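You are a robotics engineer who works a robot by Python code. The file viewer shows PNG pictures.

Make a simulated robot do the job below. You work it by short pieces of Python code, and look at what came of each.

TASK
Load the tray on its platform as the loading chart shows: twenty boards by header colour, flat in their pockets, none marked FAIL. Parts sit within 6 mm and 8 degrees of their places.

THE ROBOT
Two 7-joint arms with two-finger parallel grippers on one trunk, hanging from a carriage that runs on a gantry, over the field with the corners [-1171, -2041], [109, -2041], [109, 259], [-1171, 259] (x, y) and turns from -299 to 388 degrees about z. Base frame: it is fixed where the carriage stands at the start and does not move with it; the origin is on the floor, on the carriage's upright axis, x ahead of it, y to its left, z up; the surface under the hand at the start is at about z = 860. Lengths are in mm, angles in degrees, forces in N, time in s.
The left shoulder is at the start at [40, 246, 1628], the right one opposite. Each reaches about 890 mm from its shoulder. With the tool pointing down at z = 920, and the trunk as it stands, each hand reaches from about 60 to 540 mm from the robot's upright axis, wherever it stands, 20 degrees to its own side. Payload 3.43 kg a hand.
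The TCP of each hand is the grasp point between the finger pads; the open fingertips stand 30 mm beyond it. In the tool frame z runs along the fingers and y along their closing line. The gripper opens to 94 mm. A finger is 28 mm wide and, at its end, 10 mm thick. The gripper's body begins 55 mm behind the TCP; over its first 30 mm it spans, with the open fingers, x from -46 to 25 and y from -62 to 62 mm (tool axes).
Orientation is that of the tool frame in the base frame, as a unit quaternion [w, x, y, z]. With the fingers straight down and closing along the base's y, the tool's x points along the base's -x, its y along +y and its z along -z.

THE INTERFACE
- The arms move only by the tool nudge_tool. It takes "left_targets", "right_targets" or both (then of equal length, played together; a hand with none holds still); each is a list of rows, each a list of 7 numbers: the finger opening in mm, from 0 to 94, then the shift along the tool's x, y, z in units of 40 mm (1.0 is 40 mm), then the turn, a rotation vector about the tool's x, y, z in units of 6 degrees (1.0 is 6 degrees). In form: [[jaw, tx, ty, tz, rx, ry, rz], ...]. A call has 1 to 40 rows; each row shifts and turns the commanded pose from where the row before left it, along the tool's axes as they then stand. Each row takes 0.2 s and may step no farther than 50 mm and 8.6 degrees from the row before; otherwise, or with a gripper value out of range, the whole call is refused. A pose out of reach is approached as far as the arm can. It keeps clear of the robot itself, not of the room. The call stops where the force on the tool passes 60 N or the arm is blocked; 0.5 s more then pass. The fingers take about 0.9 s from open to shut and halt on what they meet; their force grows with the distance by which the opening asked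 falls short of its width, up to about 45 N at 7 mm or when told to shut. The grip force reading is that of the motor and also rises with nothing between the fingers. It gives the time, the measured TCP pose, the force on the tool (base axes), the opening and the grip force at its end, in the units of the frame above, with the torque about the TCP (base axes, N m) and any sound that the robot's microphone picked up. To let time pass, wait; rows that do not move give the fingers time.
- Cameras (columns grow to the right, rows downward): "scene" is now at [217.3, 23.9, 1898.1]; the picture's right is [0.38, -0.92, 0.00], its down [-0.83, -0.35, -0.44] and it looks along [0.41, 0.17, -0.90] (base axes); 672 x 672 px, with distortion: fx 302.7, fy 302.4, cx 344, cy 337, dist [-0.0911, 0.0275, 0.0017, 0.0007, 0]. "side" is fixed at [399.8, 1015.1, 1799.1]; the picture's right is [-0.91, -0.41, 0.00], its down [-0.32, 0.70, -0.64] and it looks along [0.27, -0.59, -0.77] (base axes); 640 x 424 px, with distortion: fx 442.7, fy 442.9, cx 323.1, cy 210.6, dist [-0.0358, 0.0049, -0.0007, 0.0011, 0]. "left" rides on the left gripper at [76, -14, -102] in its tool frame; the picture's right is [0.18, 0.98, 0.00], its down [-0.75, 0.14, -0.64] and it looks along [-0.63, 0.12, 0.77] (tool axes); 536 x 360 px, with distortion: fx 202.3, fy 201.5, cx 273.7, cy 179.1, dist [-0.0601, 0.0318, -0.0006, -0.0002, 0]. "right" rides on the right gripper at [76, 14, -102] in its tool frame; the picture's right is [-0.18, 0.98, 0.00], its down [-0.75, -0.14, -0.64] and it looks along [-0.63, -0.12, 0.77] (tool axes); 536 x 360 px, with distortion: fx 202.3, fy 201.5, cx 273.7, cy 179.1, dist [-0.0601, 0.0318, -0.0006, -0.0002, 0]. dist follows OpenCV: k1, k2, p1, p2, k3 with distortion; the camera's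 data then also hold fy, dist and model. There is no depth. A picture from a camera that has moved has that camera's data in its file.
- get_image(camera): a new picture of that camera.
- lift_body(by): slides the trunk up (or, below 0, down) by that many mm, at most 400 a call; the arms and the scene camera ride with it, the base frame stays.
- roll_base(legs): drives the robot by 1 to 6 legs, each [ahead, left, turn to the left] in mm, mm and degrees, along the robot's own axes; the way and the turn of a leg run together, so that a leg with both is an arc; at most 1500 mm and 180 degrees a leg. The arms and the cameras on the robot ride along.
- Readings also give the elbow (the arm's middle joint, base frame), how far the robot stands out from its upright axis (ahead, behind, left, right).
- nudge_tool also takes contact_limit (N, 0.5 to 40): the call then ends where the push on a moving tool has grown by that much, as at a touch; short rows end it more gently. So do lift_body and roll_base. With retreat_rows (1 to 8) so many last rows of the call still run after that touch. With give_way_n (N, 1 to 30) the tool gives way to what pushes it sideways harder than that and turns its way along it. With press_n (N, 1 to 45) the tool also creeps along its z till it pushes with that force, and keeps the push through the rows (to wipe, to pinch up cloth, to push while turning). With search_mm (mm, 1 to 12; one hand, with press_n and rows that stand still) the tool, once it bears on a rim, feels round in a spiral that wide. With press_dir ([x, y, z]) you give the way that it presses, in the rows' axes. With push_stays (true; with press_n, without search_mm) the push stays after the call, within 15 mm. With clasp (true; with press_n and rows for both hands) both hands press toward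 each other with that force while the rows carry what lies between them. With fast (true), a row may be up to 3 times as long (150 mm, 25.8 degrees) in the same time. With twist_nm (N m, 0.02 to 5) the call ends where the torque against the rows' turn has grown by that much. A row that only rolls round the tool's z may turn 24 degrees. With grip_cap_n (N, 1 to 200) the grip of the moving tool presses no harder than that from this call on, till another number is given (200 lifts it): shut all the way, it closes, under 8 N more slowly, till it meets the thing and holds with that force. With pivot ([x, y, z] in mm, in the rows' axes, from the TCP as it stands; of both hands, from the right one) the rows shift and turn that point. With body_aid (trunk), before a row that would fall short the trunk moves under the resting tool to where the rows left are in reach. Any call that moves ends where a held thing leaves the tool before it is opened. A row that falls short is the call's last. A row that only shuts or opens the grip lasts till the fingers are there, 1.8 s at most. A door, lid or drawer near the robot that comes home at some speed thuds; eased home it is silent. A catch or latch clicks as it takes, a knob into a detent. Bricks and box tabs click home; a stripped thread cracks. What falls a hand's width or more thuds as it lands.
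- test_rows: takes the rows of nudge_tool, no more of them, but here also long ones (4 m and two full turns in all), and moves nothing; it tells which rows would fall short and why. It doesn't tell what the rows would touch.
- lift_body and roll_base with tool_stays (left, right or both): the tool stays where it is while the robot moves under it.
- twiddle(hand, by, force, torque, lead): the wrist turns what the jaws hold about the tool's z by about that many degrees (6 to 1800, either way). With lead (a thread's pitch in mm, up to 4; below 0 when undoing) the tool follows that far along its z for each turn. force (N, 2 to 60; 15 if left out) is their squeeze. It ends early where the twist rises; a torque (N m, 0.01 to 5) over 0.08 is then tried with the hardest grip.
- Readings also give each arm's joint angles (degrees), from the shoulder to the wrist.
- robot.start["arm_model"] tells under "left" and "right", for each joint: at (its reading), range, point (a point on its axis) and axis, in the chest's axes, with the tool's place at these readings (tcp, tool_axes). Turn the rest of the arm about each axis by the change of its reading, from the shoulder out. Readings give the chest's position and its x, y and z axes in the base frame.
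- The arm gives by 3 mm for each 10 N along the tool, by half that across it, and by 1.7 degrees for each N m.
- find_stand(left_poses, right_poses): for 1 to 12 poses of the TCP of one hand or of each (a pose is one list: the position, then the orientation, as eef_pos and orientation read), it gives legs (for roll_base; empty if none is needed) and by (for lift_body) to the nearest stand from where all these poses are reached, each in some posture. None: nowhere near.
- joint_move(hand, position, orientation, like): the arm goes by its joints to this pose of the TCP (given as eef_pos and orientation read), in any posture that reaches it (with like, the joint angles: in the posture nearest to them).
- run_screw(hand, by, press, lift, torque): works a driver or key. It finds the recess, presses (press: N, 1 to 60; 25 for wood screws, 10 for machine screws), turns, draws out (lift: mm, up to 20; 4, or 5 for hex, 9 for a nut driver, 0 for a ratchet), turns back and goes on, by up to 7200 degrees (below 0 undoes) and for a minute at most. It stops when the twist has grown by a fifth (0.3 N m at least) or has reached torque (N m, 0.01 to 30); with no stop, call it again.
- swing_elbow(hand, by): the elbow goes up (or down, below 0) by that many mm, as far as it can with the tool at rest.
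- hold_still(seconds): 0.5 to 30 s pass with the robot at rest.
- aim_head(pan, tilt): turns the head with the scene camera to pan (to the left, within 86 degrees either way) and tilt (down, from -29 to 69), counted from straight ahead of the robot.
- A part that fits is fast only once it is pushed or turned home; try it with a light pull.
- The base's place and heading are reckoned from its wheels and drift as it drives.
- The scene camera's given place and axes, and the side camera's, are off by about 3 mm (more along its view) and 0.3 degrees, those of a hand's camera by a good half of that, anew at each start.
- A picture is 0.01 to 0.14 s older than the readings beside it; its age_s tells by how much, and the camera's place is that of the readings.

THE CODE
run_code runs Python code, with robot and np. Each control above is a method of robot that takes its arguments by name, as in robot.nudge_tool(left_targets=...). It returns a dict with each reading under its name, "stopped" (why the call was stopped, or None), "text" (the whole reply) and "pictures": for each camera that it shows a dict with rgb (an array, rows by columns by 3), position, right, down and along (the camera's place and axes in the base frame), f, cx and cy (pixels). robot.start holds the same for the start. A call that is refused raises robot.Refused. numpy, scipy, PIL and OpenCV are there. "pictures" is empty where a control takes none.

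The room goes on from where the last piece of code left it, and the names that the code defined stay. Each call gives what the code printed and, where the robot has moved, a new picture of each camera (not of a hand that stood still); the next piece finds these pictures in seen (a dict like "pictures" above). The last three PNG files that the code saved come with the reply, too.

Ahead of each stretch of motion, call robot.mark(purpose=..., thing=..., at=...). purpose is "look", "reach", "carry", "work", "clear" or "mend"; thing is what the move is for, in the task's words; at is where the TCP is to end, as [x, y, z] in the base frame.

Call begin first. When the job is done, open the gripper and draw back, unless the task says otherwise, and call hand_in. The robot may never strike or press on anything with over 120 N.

Request:
begin()

```text
The code runs in /workdir/runs/start0.
clock: 0.0
left_eef_pos: [412.6, 361.5, 1136.3]
left_orientation: [0.001, 0.0, 1.0, 0.001]
left_ft_force: [0.4, -0.5, 0.2]
left_torque: [0.0, 0.02, 0.0]
left_opening: 94.4
left_grip_force: 0.1
left_joint angles: [-0.5, 0.7, 15.6, 101.3, 4.4, -101.0, -19.9]
left_elbow: [68.0, 260.2, 1291.8]
right_eef_pos: [462.9, -13.8, 1182.6]
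right_orientation: [0.001, -0.001, 1.0, 0.0]
right_ft_force: [0.1, 0.0, 0.0]
right_torque: [-0.02, -0.01, -0.01]
right_opening: 94.1
right_grip_force: 0.0
right_joint angles: [15.1, -6.8, -30.3, 88.2, 7.2, -104.8, 24.0]
right_elbow: [155.7, -189.6, 1313.2]
trunk travel left (down, up): [-781.0, 0.0]
robot x, y, heading: [-5.1, -2.1, 0.1]
stands out: [514.0, 94.0, 423.0, 310.0]
chest position: [-1.0, 0.2, 1626.8]
chest axes: [[1.0, 0.0, 0.0], [0.0, 1.0, 0.0], [0.0, 0.0, 1.0]]
head pan, tilt: [22.6, 63.9]
at 0 s; pictures: scene, right, left, side
```

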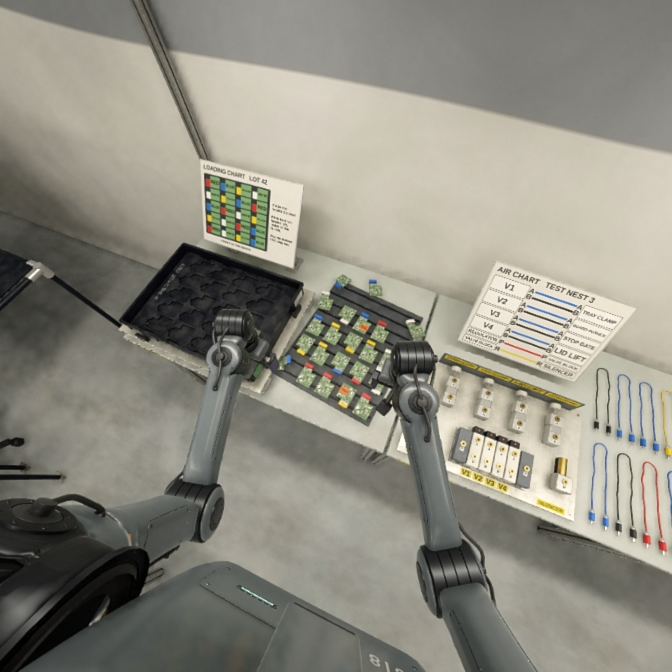

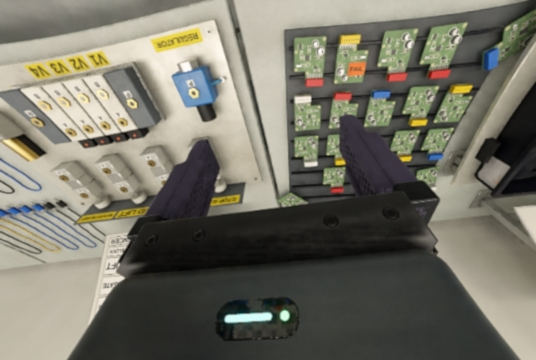

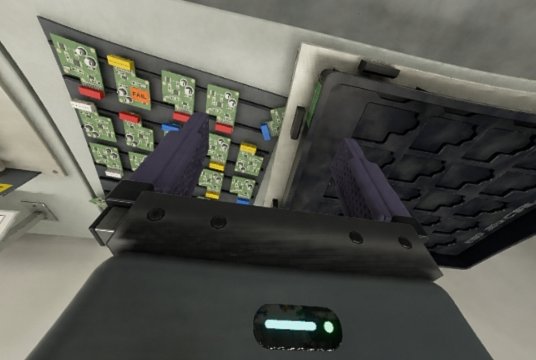

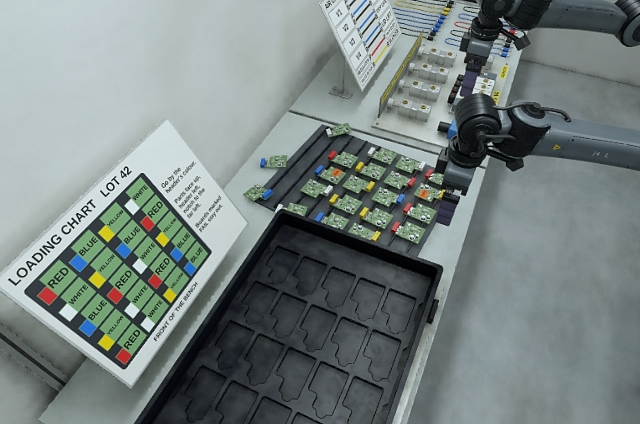

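```python
import numpy as np, cv2, os
from PIL import Image
print(robot.start.keys())
P=robot.start['pictures']
for k,v in P.items():
    print(k,{kk:(vv if kk!='rgb' else vv.shape) for kk,vv in v.items()})
print(robot.start['arm_model'])
def crop(img,x0,y0,x1,y1,s,name):
    c=cv2.resize(np.ascontiguousarray(img[y0:y1,x0:x1]),None,fx=s,fy=s,interpolation=cv2.INTER_CUBIC)
    Image.fromarray(c).save(name)
crop(P['side']['rgb'],0,100,260,400,4,'a.png')
crop(P['side']['rgb'],230,110,470,270,5,'b.png')
crop(P['scene']['rgb'],260,260,440,440,6,'c.png')
```

```text
dict_keys(['stopped', 'text', 'clock', 'left_eef_pos', 'left_orientation', 'left_ft_force', 'left_torque', 'left_opening', 'left_grip_force', 'left_joint angles', 'left_elbow', 'right_eef_pos', 'right_orientation', 'right_ft_force', 'right_torque', 'right_opening', 'right_grip_force', 'right_joint angles', 'right_elbow', 'trunk travel left (down, up)', 'robot x, y, heading', 'stands out', 'chest position', 'chest axes', 'head pan, tilt', 'pictures', 'arm_model'])
scene {'position': array([ 217.3,   23.9, 1898.1]), 'right': array([ 0.3849, -0.923 ,  0.    ]), 'down': array([-0.8286, -0.3455, -0.4404]), 'along': array([ 0.4065,  0.1695, -0.8978]), 'f': 302.7, 'cx': 344.0, 'cy': 337.0, 'fy': 302.4, 'dist': array([-0.0911,  0.0275,  0.0017,  0.0007,  0.    ]), 'model': 'radial', 'age_s': 0.104, 'rgb': (672, 672, 3)}
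right {'position': array([3.8680e+02, 1.2000e+00, 1.2849e+03]), 'right': array([0.1819, 0.9833, 0.0011]), 'down': array([ 0.7536, -0.1401,  0.6422]), 'along': array([ 0.6316, -0.1159, -0.7665]), 'f': 202.3, 'cx': 273.7, 'cy': 179.1, 'fy': 201.5, 'dist': array([-0.0601,  0.0318, -0.0006, -0.0002,  0.    ]), 'model': 'radial', 'age_s': 0.112, 'rgb': (360, 536, 3)}
left {'position': array([ 337. ,  347.1, 1240.6]), 'right': array([-1.817e-01,  9.833e-01, -6.000e-04]), 'down': array([0.7544, 0.1398, 0.6414]), 'along': array([ 0.6309,  0.1161, -0.7672]), 'f': 202.3, 'cx': 273.7, 'cy': 179.1, 'fy': 201.5, 'dist': array([-0.0601,  0.0318, -0.0006, -0.0002,  0.    ]), 'model': 'radial', 'age_s': 0.088, 'rgb': (360, 536, 3)}
side {'position': array([ 399.8, 1015.1, 1799.1]), 'right': array([-0.9106, -0.4133,  0.    ]), 'down': array([-0.3161,  0.6966, -0.6441]), 'along': array([ 0.2662, -0.5865, -0.765 ]), 'f': 442.7, 'cx': 323.1, 'cy': 210.6, 'fy': 442.9, 'dist': array([-0.0358,  0.0049, -0.0007,  0.0011,  0.    ]), 'model': 'radial', 'age_s': 0.104, 'rgb': (424, 640, 3)}
{'left': {'at': [-0.48, 0.74, 15.62, 101.26, 4.41, -101.03, -19.94], 'range': [[-66.0, 170.0], [-23.0, 147.0], [-147.0, 147.0], [2.0, 144.0], [-84.0, 84.0], [-115.0, 115.0], [-172.0, 172.0]], 'point': [[40.0, 173.2, 0.0], [40.0, 246.2, 0.0], [39.1, 247.5, -101.6], [67.3, 259.0, -338.9], [340.7, 335.0, -315.6], [412.8, 361.2, -300.7], [412.8, 361.2, -355.7]], 'axis': [[0.0, -1.0, 0.0], [1.0, 0.0, -0.0084], [0.0084, -0.0129, 0.9999], [0.2691, -0.963, -0.0147], [-0.1798, -0.0652, 0.9815], [0.341, -0.9401, 0.0], [0.0001, 0.0, 1.0]], 'slides': [False, False, False, False, False, False, False], 'tcp': [412.8, 361.2, -490.7], 'tool_axes': [[-1.0, 0.0, 0.0001], [0.0, 1.0, 0.0], [-0.0001, 0.0, -1.0]]}, 'right': {'at': [15.06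, -6.83, -30.27, 88.24, 7.17, -104.76, 23.97], 'range': [[-66.0, 170.0], [-23.0, 147.0], [-147.0, 147.0], [2.0, 144.0], [-84.0, 84.0], [-115.0, 115.0], [-172.0, 172.0]], 'point': [[40.0, -173.2, 0.0], [40.0, -246.2, 0.0], [66.2, -234.1, -97.4], [153.0, -190.2, -316.0], [394.1, -44.4, -274.7], [463.1, -13.7, -254.8], [463.1, -13.7, -309.8]], 'axis': [[0.0, -1.0, 0.0], [-0.9657, 0.0, -0.2598], [0.258, 0.1189, -0.9588], [0.5134, -0.8575, 0.0318], [0.2328, 0.1035, -0.967], [0.4063, -0.9137, 0.0], [-0.0001, 0.0, -1.0]], 'slides': [False, False, False, False, False, False, False], 'tcp': [463.1, -13.7, -444.8], 'tool_axes': [[-1.0, 0.0, 0.0001], [0.0, 1.0, 0.0], [-0.0001, 0.0, -1.0]]}}
at 0 s; pictures: a.png, b.png, c.png
```

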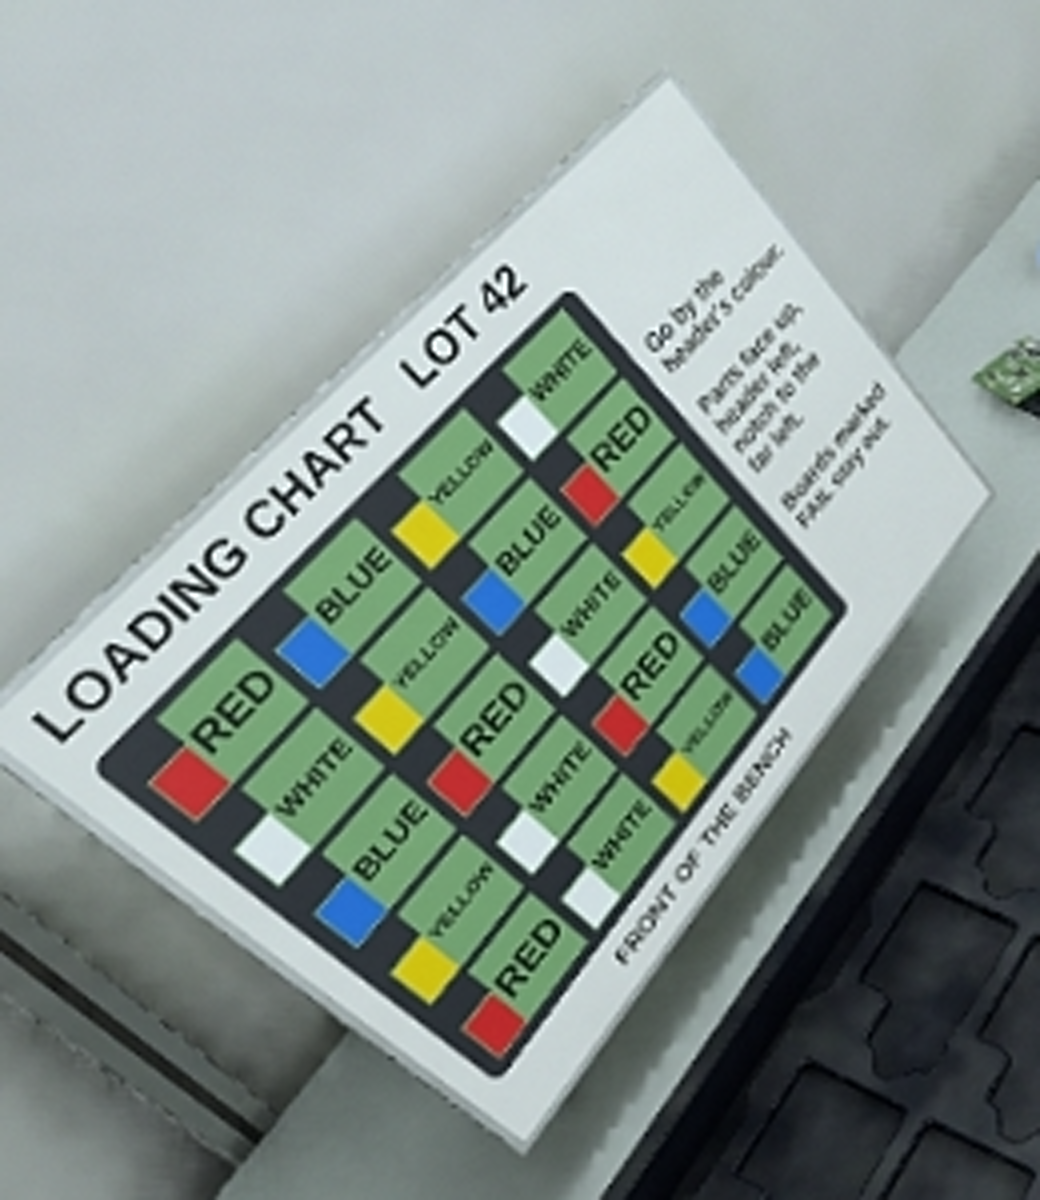

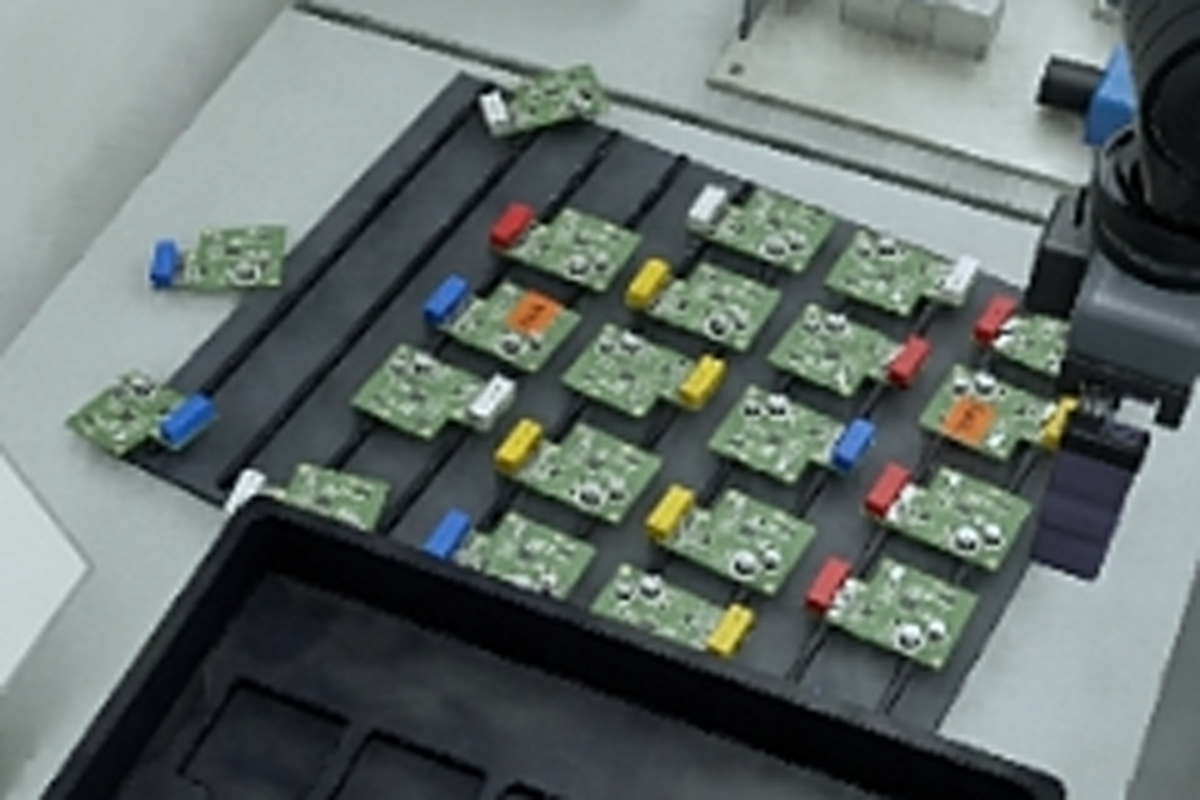

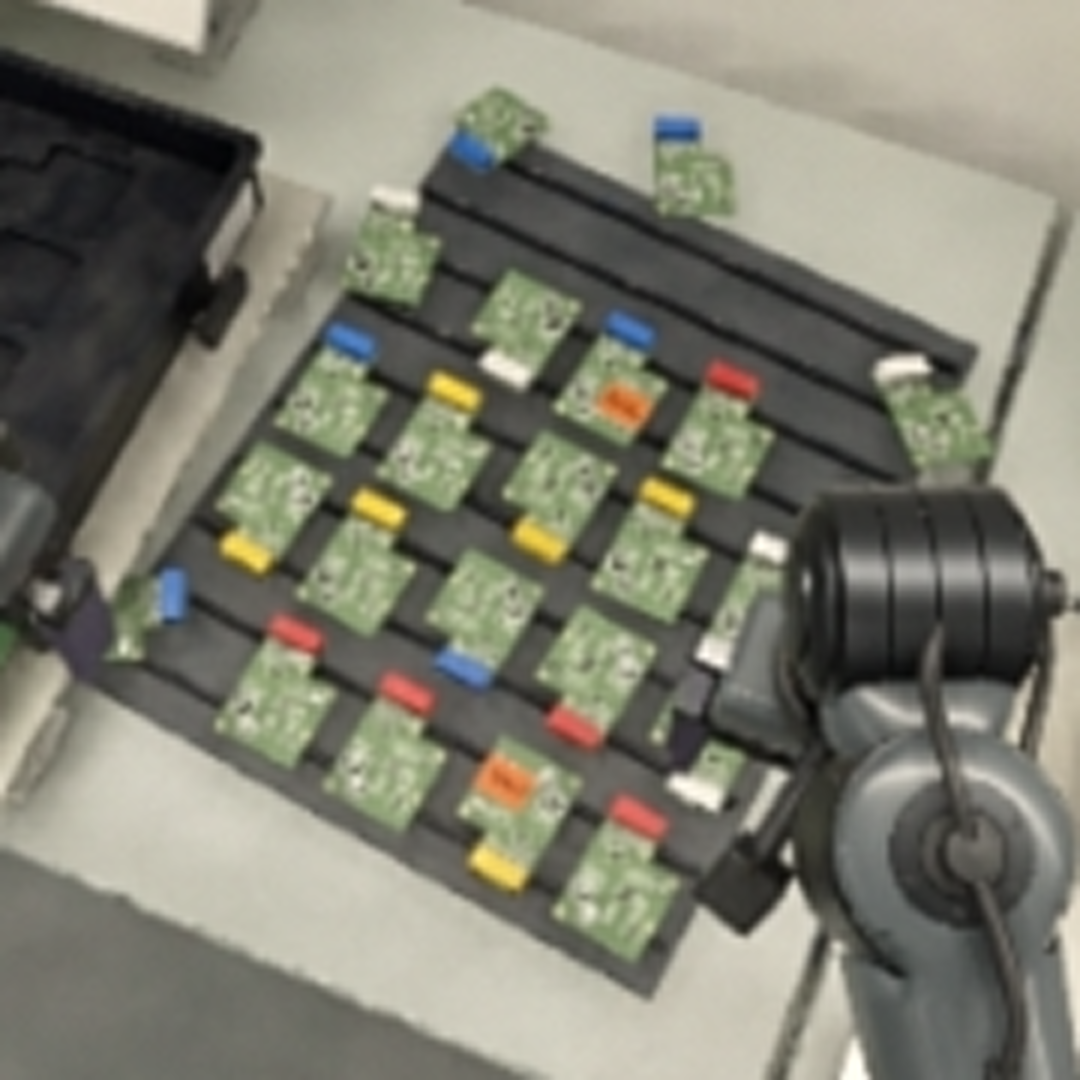

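```python
def KD(c):
    return np.array([[c['f'],0,c['cx']],[0,c.get('fy',c['f']),c['cy']],[0,0,1.]]), np.array(c['dist'],float)
def Rcam(c):
    return np.array([c['right'],c['down'],c['along']],float)
def proj(c,X):
    X=np.asarray(X,float); sh=X.shape[:-1]
    Y=(X.reshape(-1,3)-np.array(c['position']))@Rcam(c).T
    x=Y[:,0]/Y[:,2]; y=Y[:,1]/Y[:,2]
    k1,k2,p1,p2,k3=c['dist']
    r2=x*x+y*y
    f=1+k1*r2+k2*r2**2+k3*r2**3
    xd=x*f+2*p1*x*y+p2*(r2+2*x*x); yd=y*f+p1*(r2+2*y*y)+2*p2*x*y
    uv=np.stack([c['f']*xd+c['cx'],c['fy']*yd+c['cy']],-1)
    uv[Y[:,2]<=1]=-1e4
    return uv.reshape(*sh,2)
def ray(c,uv):
    K,D=KD(c)
    uv=np.asarray(uv,float).reshape(-1,1,2)
    p=cv2.undistortPointsIter(uv,K,D,None,None,(cv2.TERM_CRITERIA_COUNT|cv2.TERM_CRITERIA_EPS,100,1e-9)).reshape(-1,2)
    d=np.c_[p,np.ones(len(p))]@Rcam(c)
    return d/np.linalg.norm(d,axis=1,keepdims=True)
def onz(c,uv,z):
    d=ray(c,uv); p=np.array(c['position'])
    return p+d*((z-p[2])/d[:,2])[:,None]
def tri(obs):
    A=np.zeros((3,3));b=np.zeros(3);L=[]
    for c,uv in obs:
        d=ray(c,uv)[0];p=np.array(c['position']);M=np.eye(3)-np.outer(d,d);A+=M;b+=M@p;L.append((M,p))
    X=np.linalg.solve(A,b)
    return X,[round(float(np.linalg.norm(M@(X-p))),1) for M,p in L]
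def ortho(c,x0,x1,y0,y1,z,s=2,grid=50,interp=cv2.INTER_CUBIC):
    # image: up = +x, left = +y
    H=int((x1-x0)*s);W=int((y1-y0)*s)
    xs=x1-(np.arange(H)+.5)/s; ys=y1-(np.arange(W)+.5)/s
    X=np.stack(np.broadcast_arrays(xs[:,None],ys[None,:],z),-1)
    uv=proj(c,X).astype(np.float32)
    im=cv2.remap(np.ascontiguousarray(c['rgb']),uv[...,0],uv[...,1],interp)
    if grid:
        im=im.copy()
        for x in range(int(np.ceil(x0/grid))*grid,int(x1)+1,grid):
            r=int((x1-x)*s); cv2.line(im,(0,r),(12,r),(255,0,255),1); cv2.putText(im,str(x),(14,r+4),0,.4,(255,0,255),1)
            for y in range(int(np.ceil(y0/grid))*grid,int(y1)+1,grid):
                cv2.drawMarker(im,(int((y1-y)*s),r),(255,0,255),cv2.MARKER_CROSS,5,1)
        for y in range(int(np.ceil(y0/grid))*grid,int(y1)+1,grid):
            q=int((y1-y)*s); cv2.putText(im,str(y),(q-10,12),0,.4,(255,0,255),1)
    return im
def save(im,n): Image.fromarray(im).save(n)
def gam(im,g=0.5): return (255*(im/255.)**g).astype(np.uint8)
S0=P
save(ortho(P['scene'],350,950,-100,900,870,1.3),'a.png')
save(ortho(P['side'],350,950,-100,900,870,1.3),'b.png')
save(gam(cv2.resize(P['side']['rgb'][190:424,120:470],None,fx=3.5,fy=3.5,interpolation=cv2.INTER_CUBIC)),'c.png')
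```

```text
at 0 s; pictures: a.png, b.png, c.png
```

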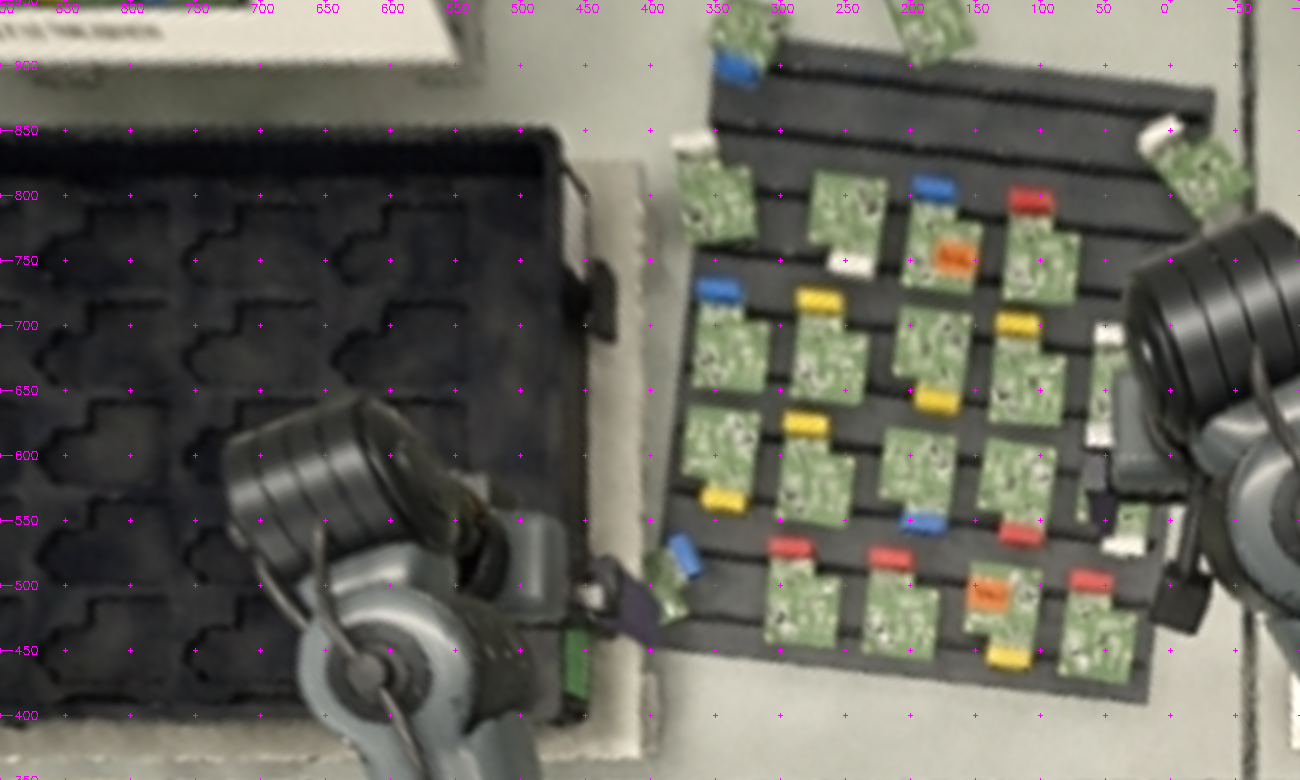

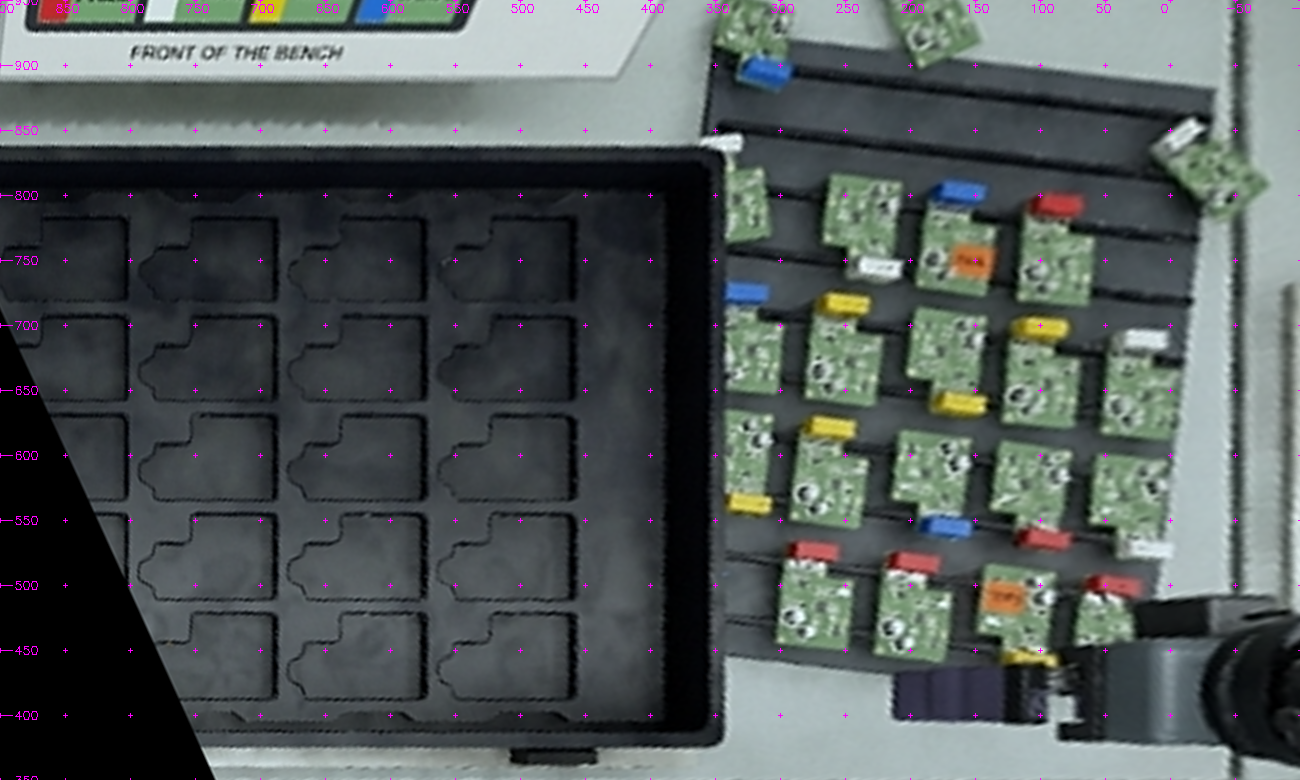

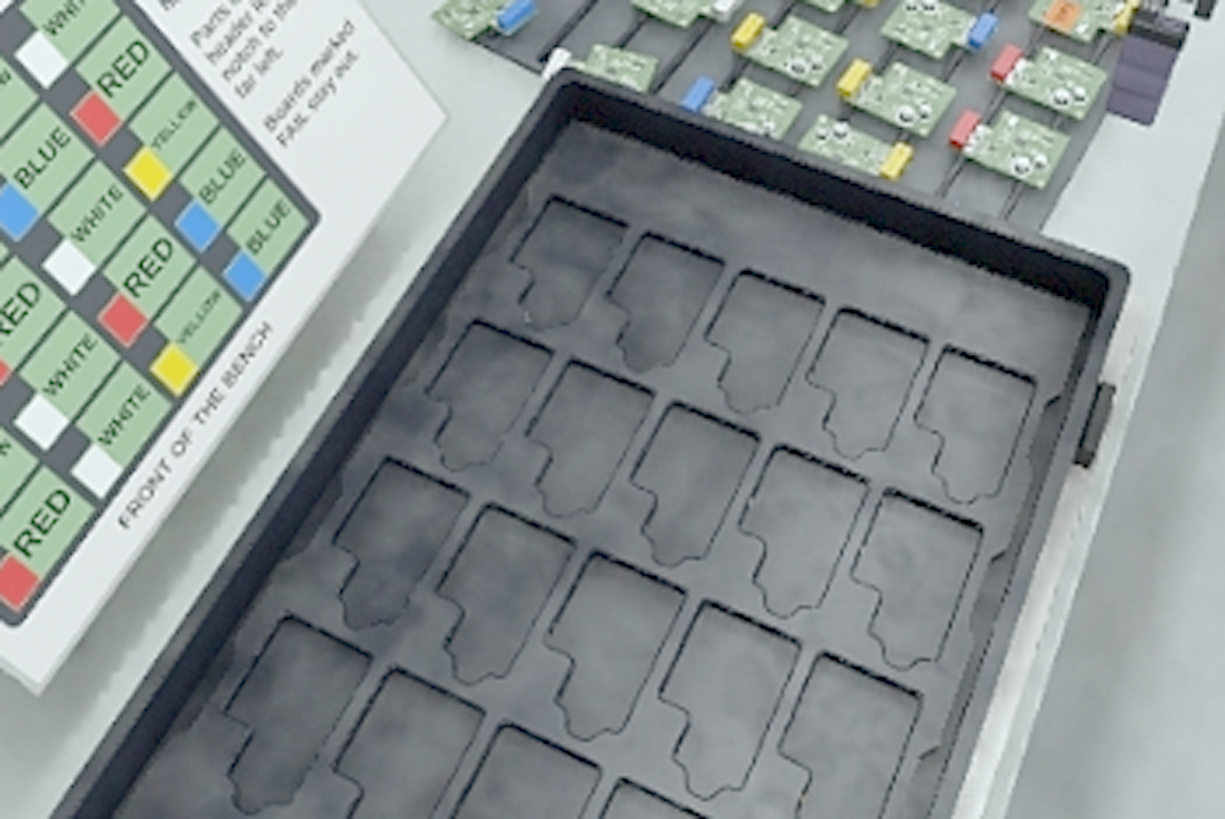

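```python
def up(c,x0,y0,x1,y1,s,g=1.0,tick=10):
    im=cv2.resize(np.ascontiguousarray(c['rgb'][y0:y1,x0:x1]),None,fx=s,fy=s,interpolation=cv2.INTER_CUBIC)
    im=gam(im,g)
    if tick:
        for x in range((x0//tick+1)*tick,x1,tick):
            q=int((x-x0+.5)*s); cv2.line(im,(q,0),(q,5),(255,0,255),1)
            if x%(2*tick)==0: cv2.putText(im,str(x),(q-12,17),0,.4,(255,0,255),1)
        for y in range((y0//tick+1)*tick,y1,tick):
            q=int((y-y0+.5)*s); cv2.line(im,(0,q),(5,q),(255,0,255),1)
            if y%(2*tick)==0: cv2.putText(im,str(y),(7,q+4),0,.4,(255,0,255),1)
    return im
save(up(P['left'],30,0,300,220,5),'a.png')
save(up(P['right'],270,0,536,220,5),'b.png')
save(up(P['left'],270,20,536,280,4.5,0.55),'c.png')
```

```text
at 0 s; pictures: a.png, b.png, c.png
```

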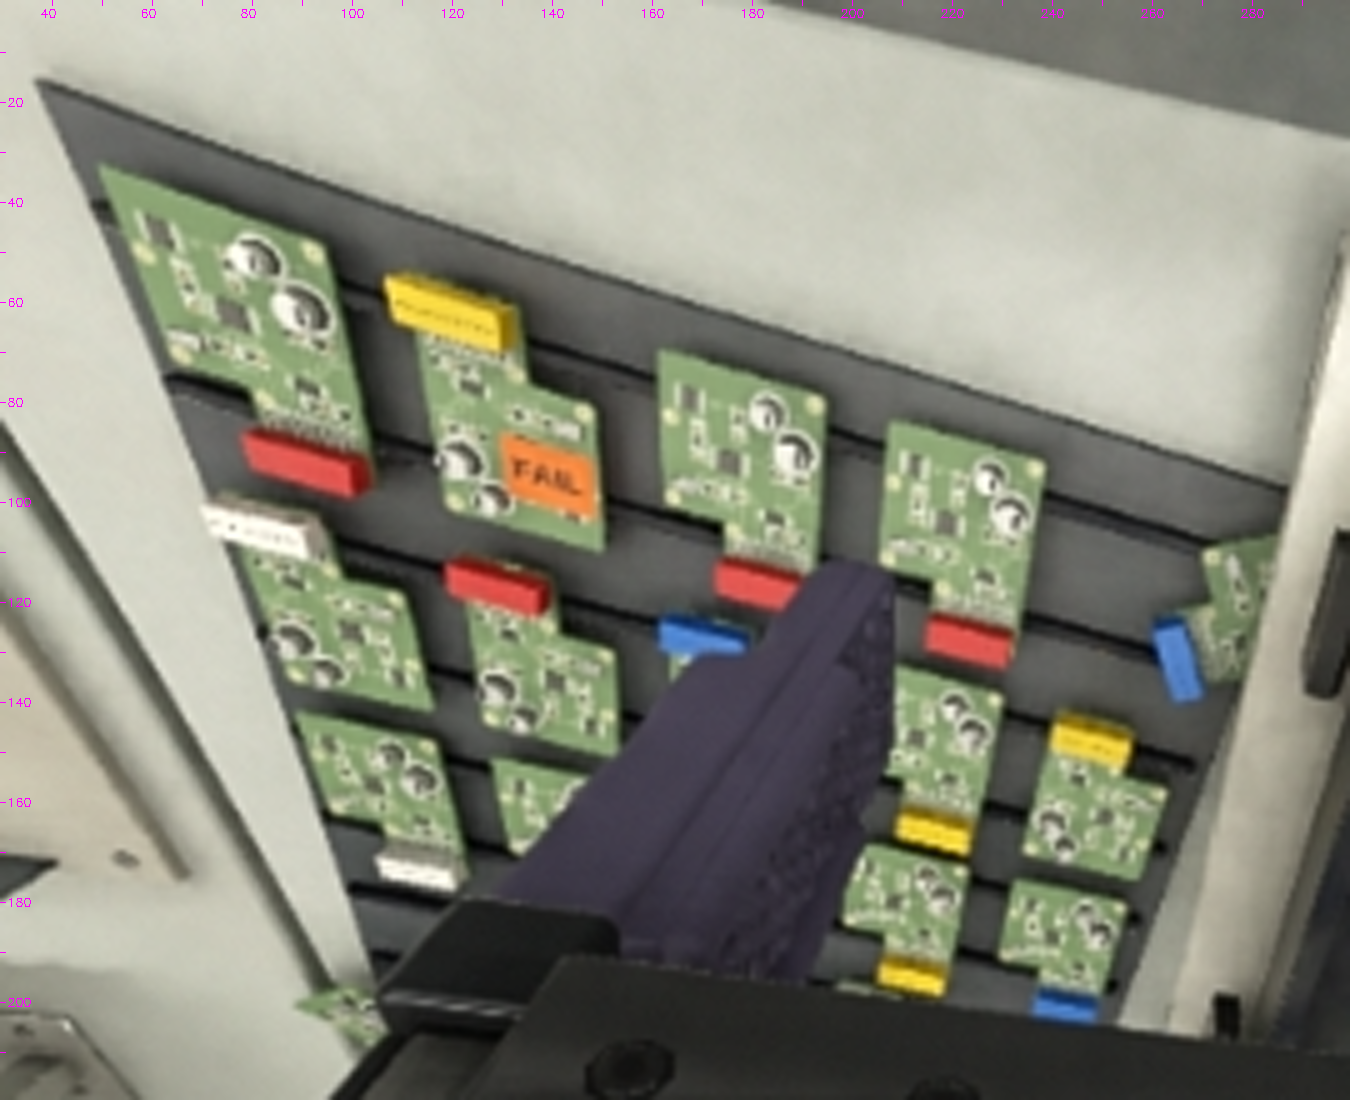

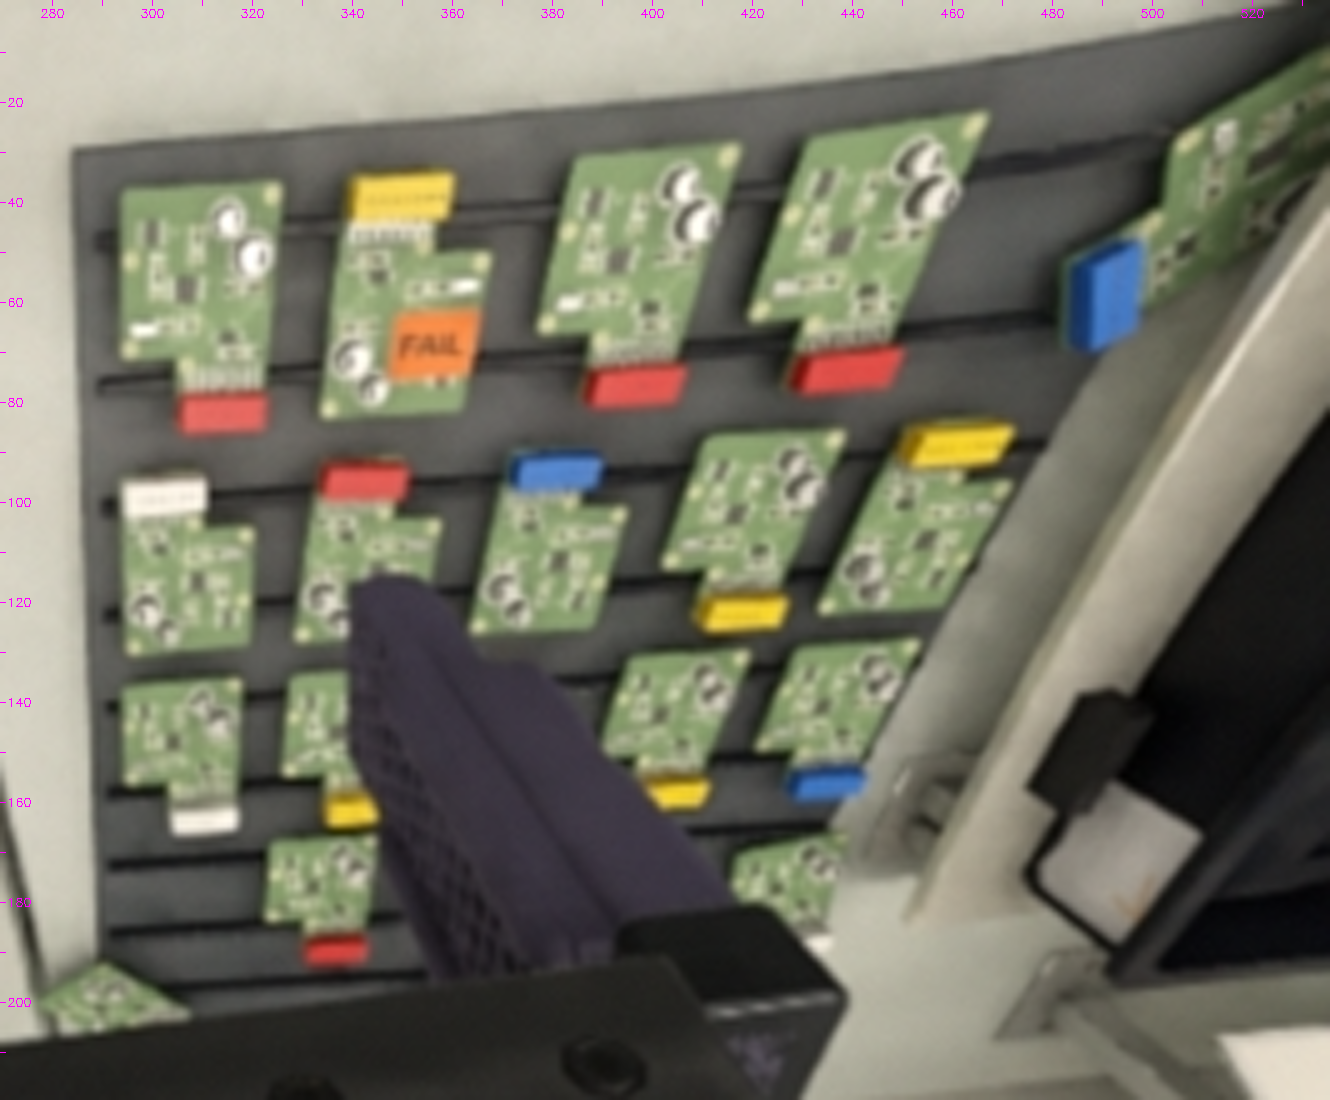

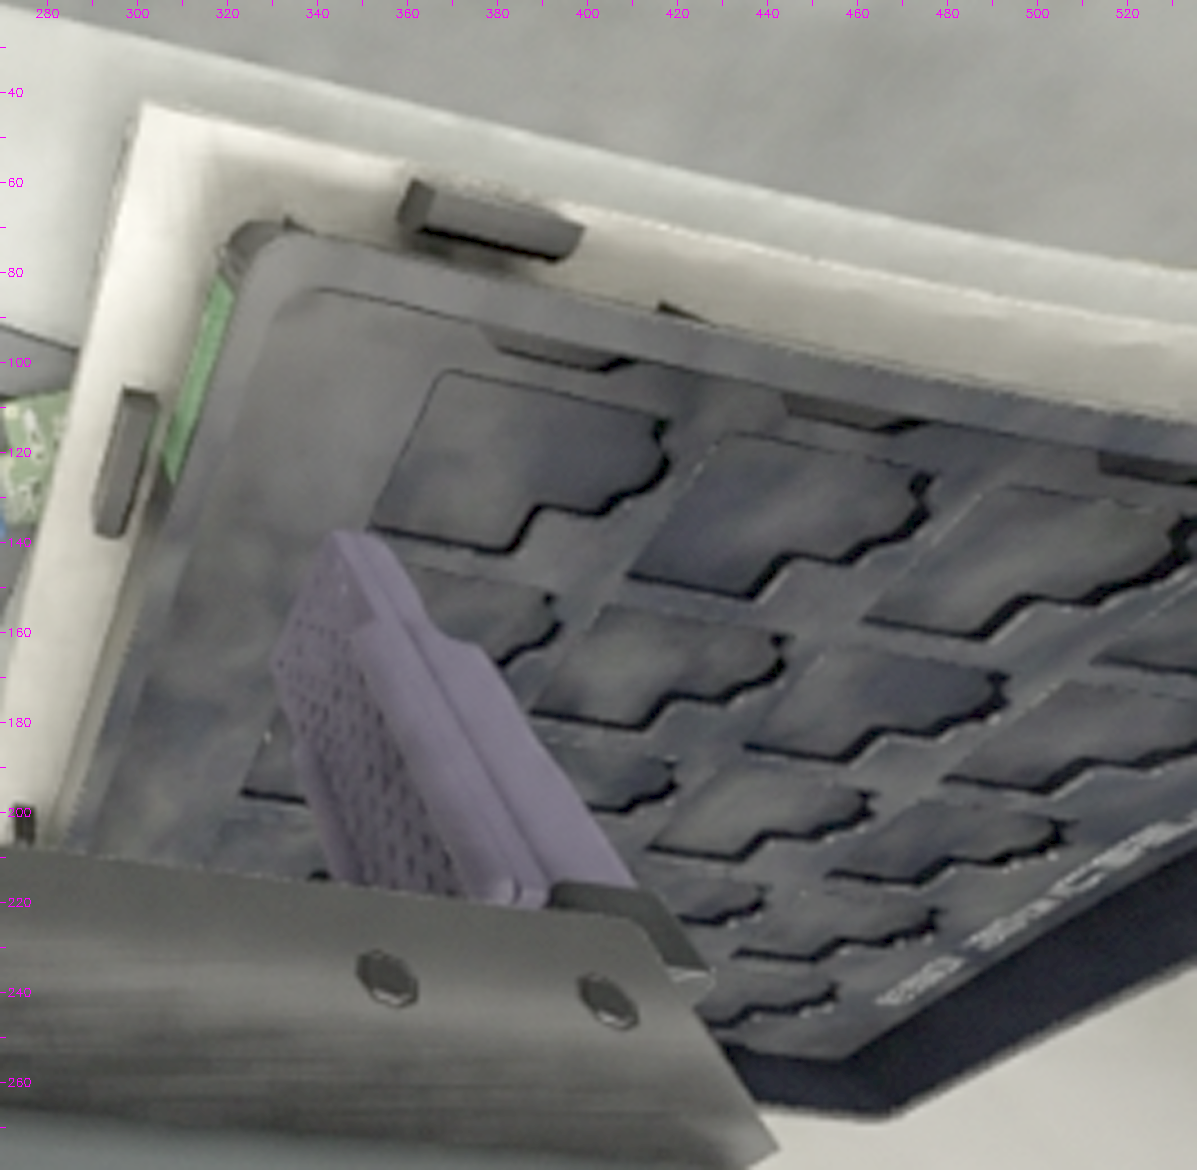

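```python
L,Rr,Sc,Sd=P['left'],P['right'],P['scene'],P['side']
for n,a,b in [('A nr',(49.5,32.5),(293.5,37.3)),('A nl',(94.5,47.5),(326,35.5)),('F fl',(150.3,109.5),(362,82)),('C nr',(161,69.3),(384.5,30.5)),('C nl',(195,78.5),(418.3,27.7)),('D nr',(207.3,83.3),(430.8,26.5)),('D nl',(238.8,91),(467.7,21.8)),('mat',(36.5,15.2),(284,29))]:
    print(n,tri([(L,a),(Rr,b)]))
save(np.hstack([ortho(L,400,760,0,420,872,1.6),ortho(Rr,400,760,0,420,872,1.6)]),'a.png')
save(up(Sd,170,200,450,424,5,0.55),'b.png')
save(up(Sc,110,220,330,400,6,0.55),'c.png')
```

```text
A nr (array([421.39700676,  28.71327004, 876.82580387]), [1.2, 1.2])
A nl (array([427.77644972,  82.48270796, 876.65209652]), [2.0, 2.0])
F fl (array([513.56616918, 147.6619298 , 878.12586754]), [1.9, 1.9])
C nr (array([439.05511044, 178.13084056, 877.30379102]), [0.8, 0.8])
C nl (array([444.96099539, 232.31745635, 876.22412205]), [1.5, 1.5])
D nr (array([448.38785531, 252.4323674 , 875.58247634]), [0.5, 0.5])
D nl (array([453.15650472, 306.61456977, 875.69000625]), [1.8, 1.8])
mat (array([407.18223379,  15.03121378, 866.47790698]), [1.8, 1.8])
at 0 s; pictures: a.png, b.png, c.png
```

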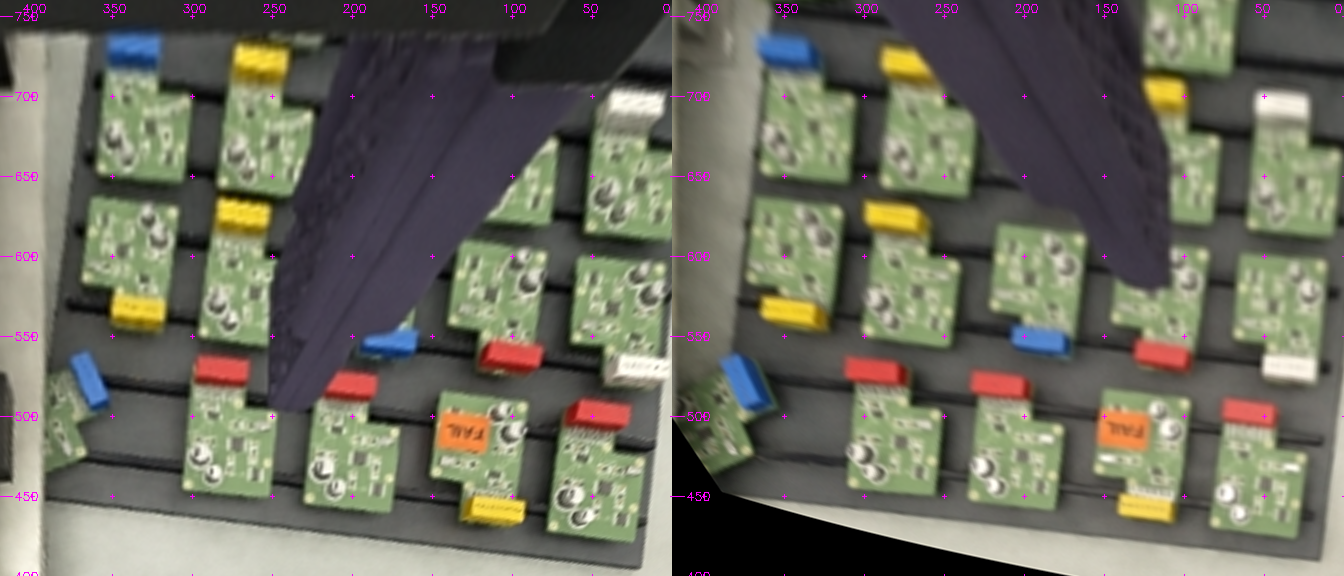

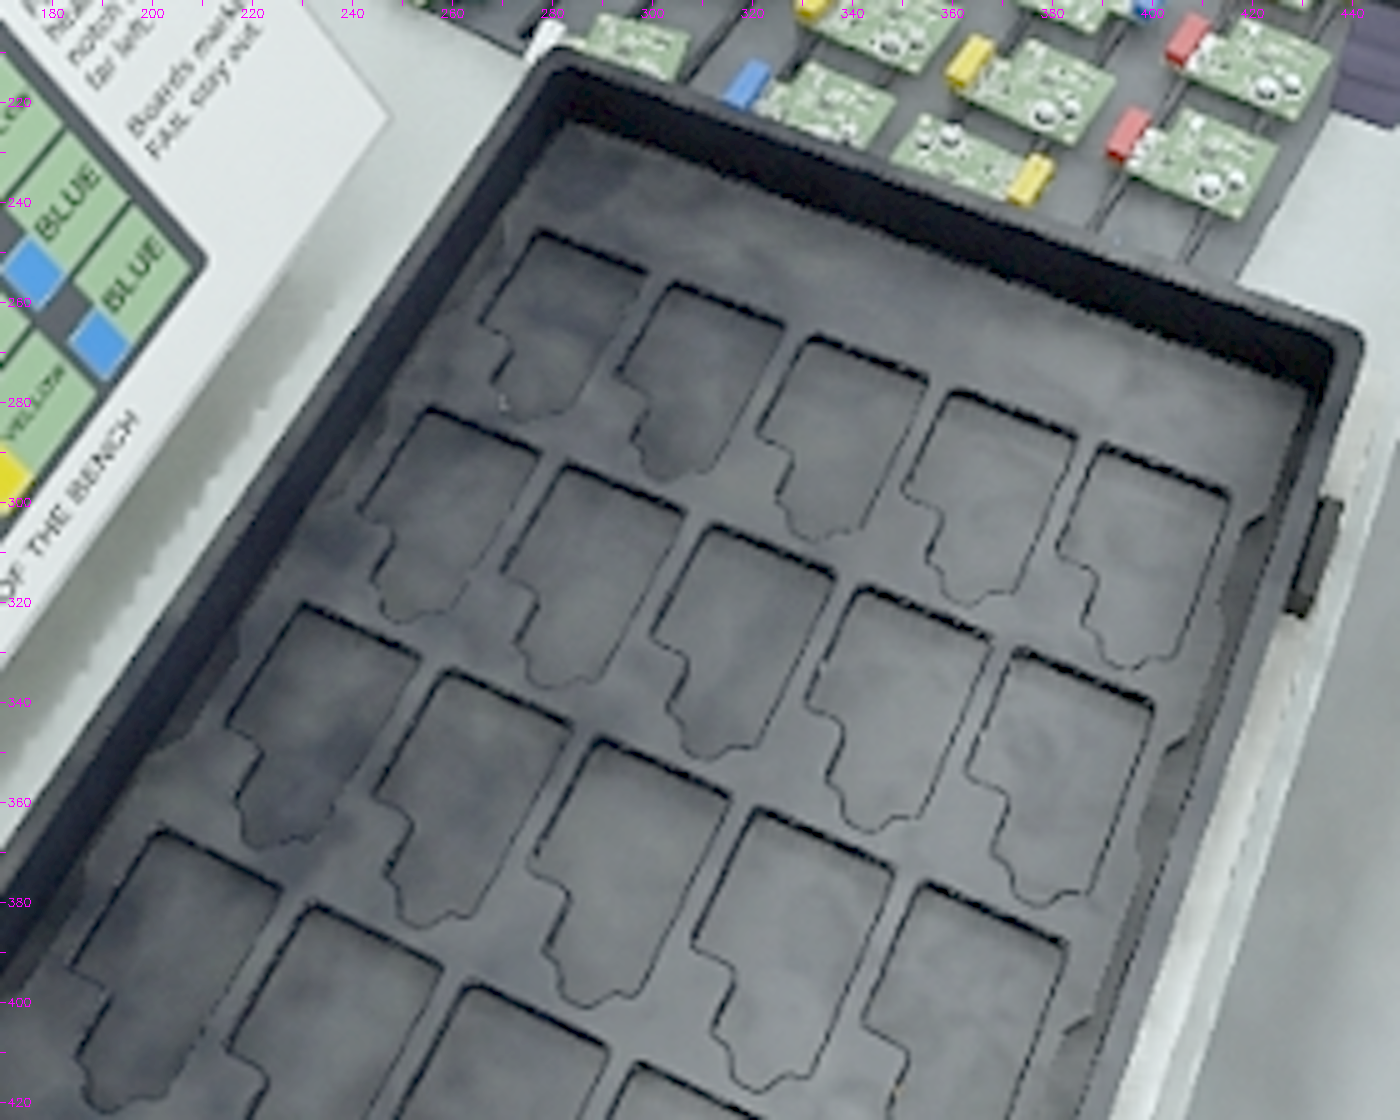

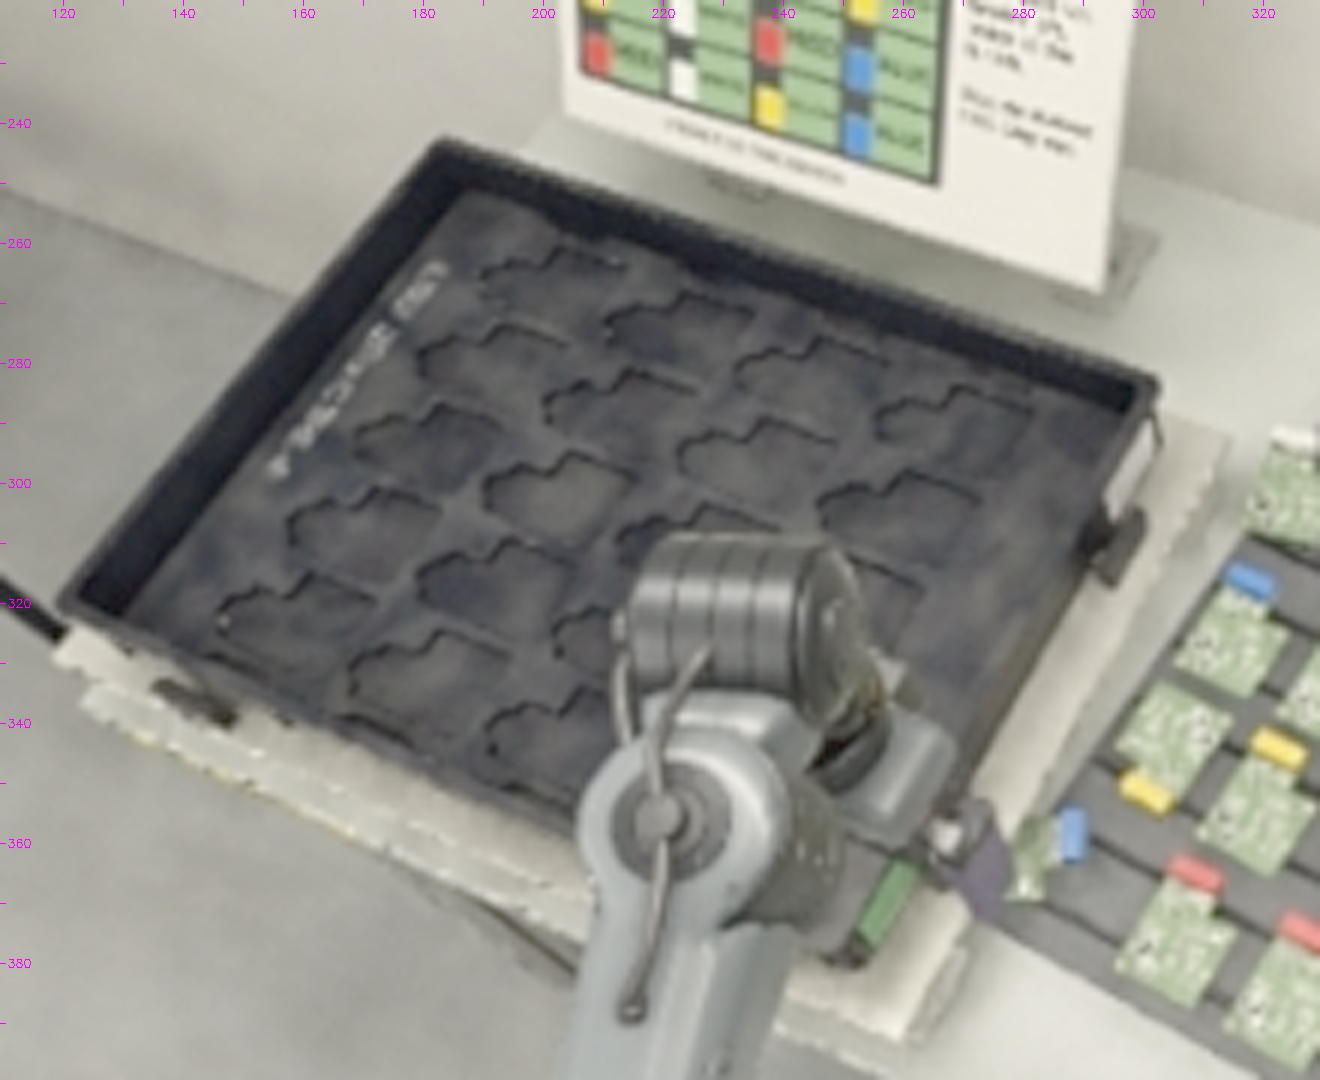

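```python
for n,obs in [('p54 nr',[(Sd,(415.9,297.8)),(L,(367.5,101.3))]),('p54 fr',[(Sd,(389.3,287.7)),(L,(350.8,136))]),('p54 fl',[(Sd,(380.5,310.3)),(L,(383.3,142.7))]),
   ('p53 fr',[(Sd,(372.5,328.3)),(L,(408.5,147.5))]),('p53 fl',[(Sd,(362.5,353.5)),(L,(436.8,152.7))]),
   ('p52 fr',[(Sd,(353.5,375)),(L,(461,157.3))]),
   ('p14 fl',[(Sd,(265,263.5)),(Sc,(268.5,283.3))]),('p13 fl',[(Sd,(240.3,302)),(Sc,(245.3,275.3))]),('p11 fl',[(Sd,(183,393)),(Sc,(203,260.5))]),
   ('p32 fl',[(Sd,(275,373)),(Sc,(204,294.5)),(L,(457,188.5))]),
   ('rim nr',[(Sd,(441,266)),(L,(331,71.5))]),('rim fr',[(Sd,(279,209.5)),(Sc,(302,283))]),
   ('rim fl',[(L,(468,267)),(Sc,(183,242.5))]),
   ('plat nr',[(L,(301.5,42)),(Sc,(259.5,392.5))]),('plat fr',[(Rr,(451,183.5)),(Sc,(314.5,292.5))]),
   ]:
    print(n,tri(obs))
```

```text
p54 nr (array([410.79388365, 500.78811193, 942.16958735]), [1.0, 1.0])
p54 fr (array([470.89842241, 500.54922073, 940.71882328]), [2.1, 2.1])
p54 fl (array([470.79532515, 560.59569739, 941.49878714]), [1.2, 1.2])
p53 fr (array([470.96828964, 607.58068456, 943.60253508]), [2.0, 2.0])
p53 fl (array([470.96315193, 665.68075947, 942.30871752]), [1.4, 1.4])
p52 fr (array([470.86239722, 713.79200044, 944.23892488]), [1.6, 1.6])
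p14 fl (array([750.14054638, 562.15756934, 948.48106889]), [1.2, 1.2])
p13 fl (array([751.17462289, 669.34021361, 946.06206571]), [1.5, 1.5])
p11 fl (array([752.29032238, 879.30172053, 942.75712996]), [0.6, 0.6])
p32 fl (array([590.93206643, 779.74451576, 937.9292277 ]), [23.3, 21.2, 44.5])
rim nr (array([380.33748925, 423.24417004, 976.50998714]), [3.5, 3.5])
rim fr (array([782.14362409, 428.47045083, 979.38341943]), [1.6, 1.6])
rim fl (array([786.50959236, 998.4684696 , 968.38830691]), [1.7, 1.7])
plat nr (array([359.38448099, 387.38046767, 926.17043616]), [1.4, 1.4])
plat fr (array([807.44756575, 397.83834466, 896.93637431]), [0.5, 0.5])
at 0 s; pictures: none, as the robot has not moved
```

```python
save(gam(ortho(Sd,370,800,400,1000,943,2.2),0.55),'a.png')
save(gam(ortho(Sc,370,800,400,1000,943,2.2),0.55),'b.png')
save(gam(ortho(L,370,800,400,1000,943,2.2),0.55),'c.png')
```

```text
at 0 s; pictures: a.png, b.png, c.png
```

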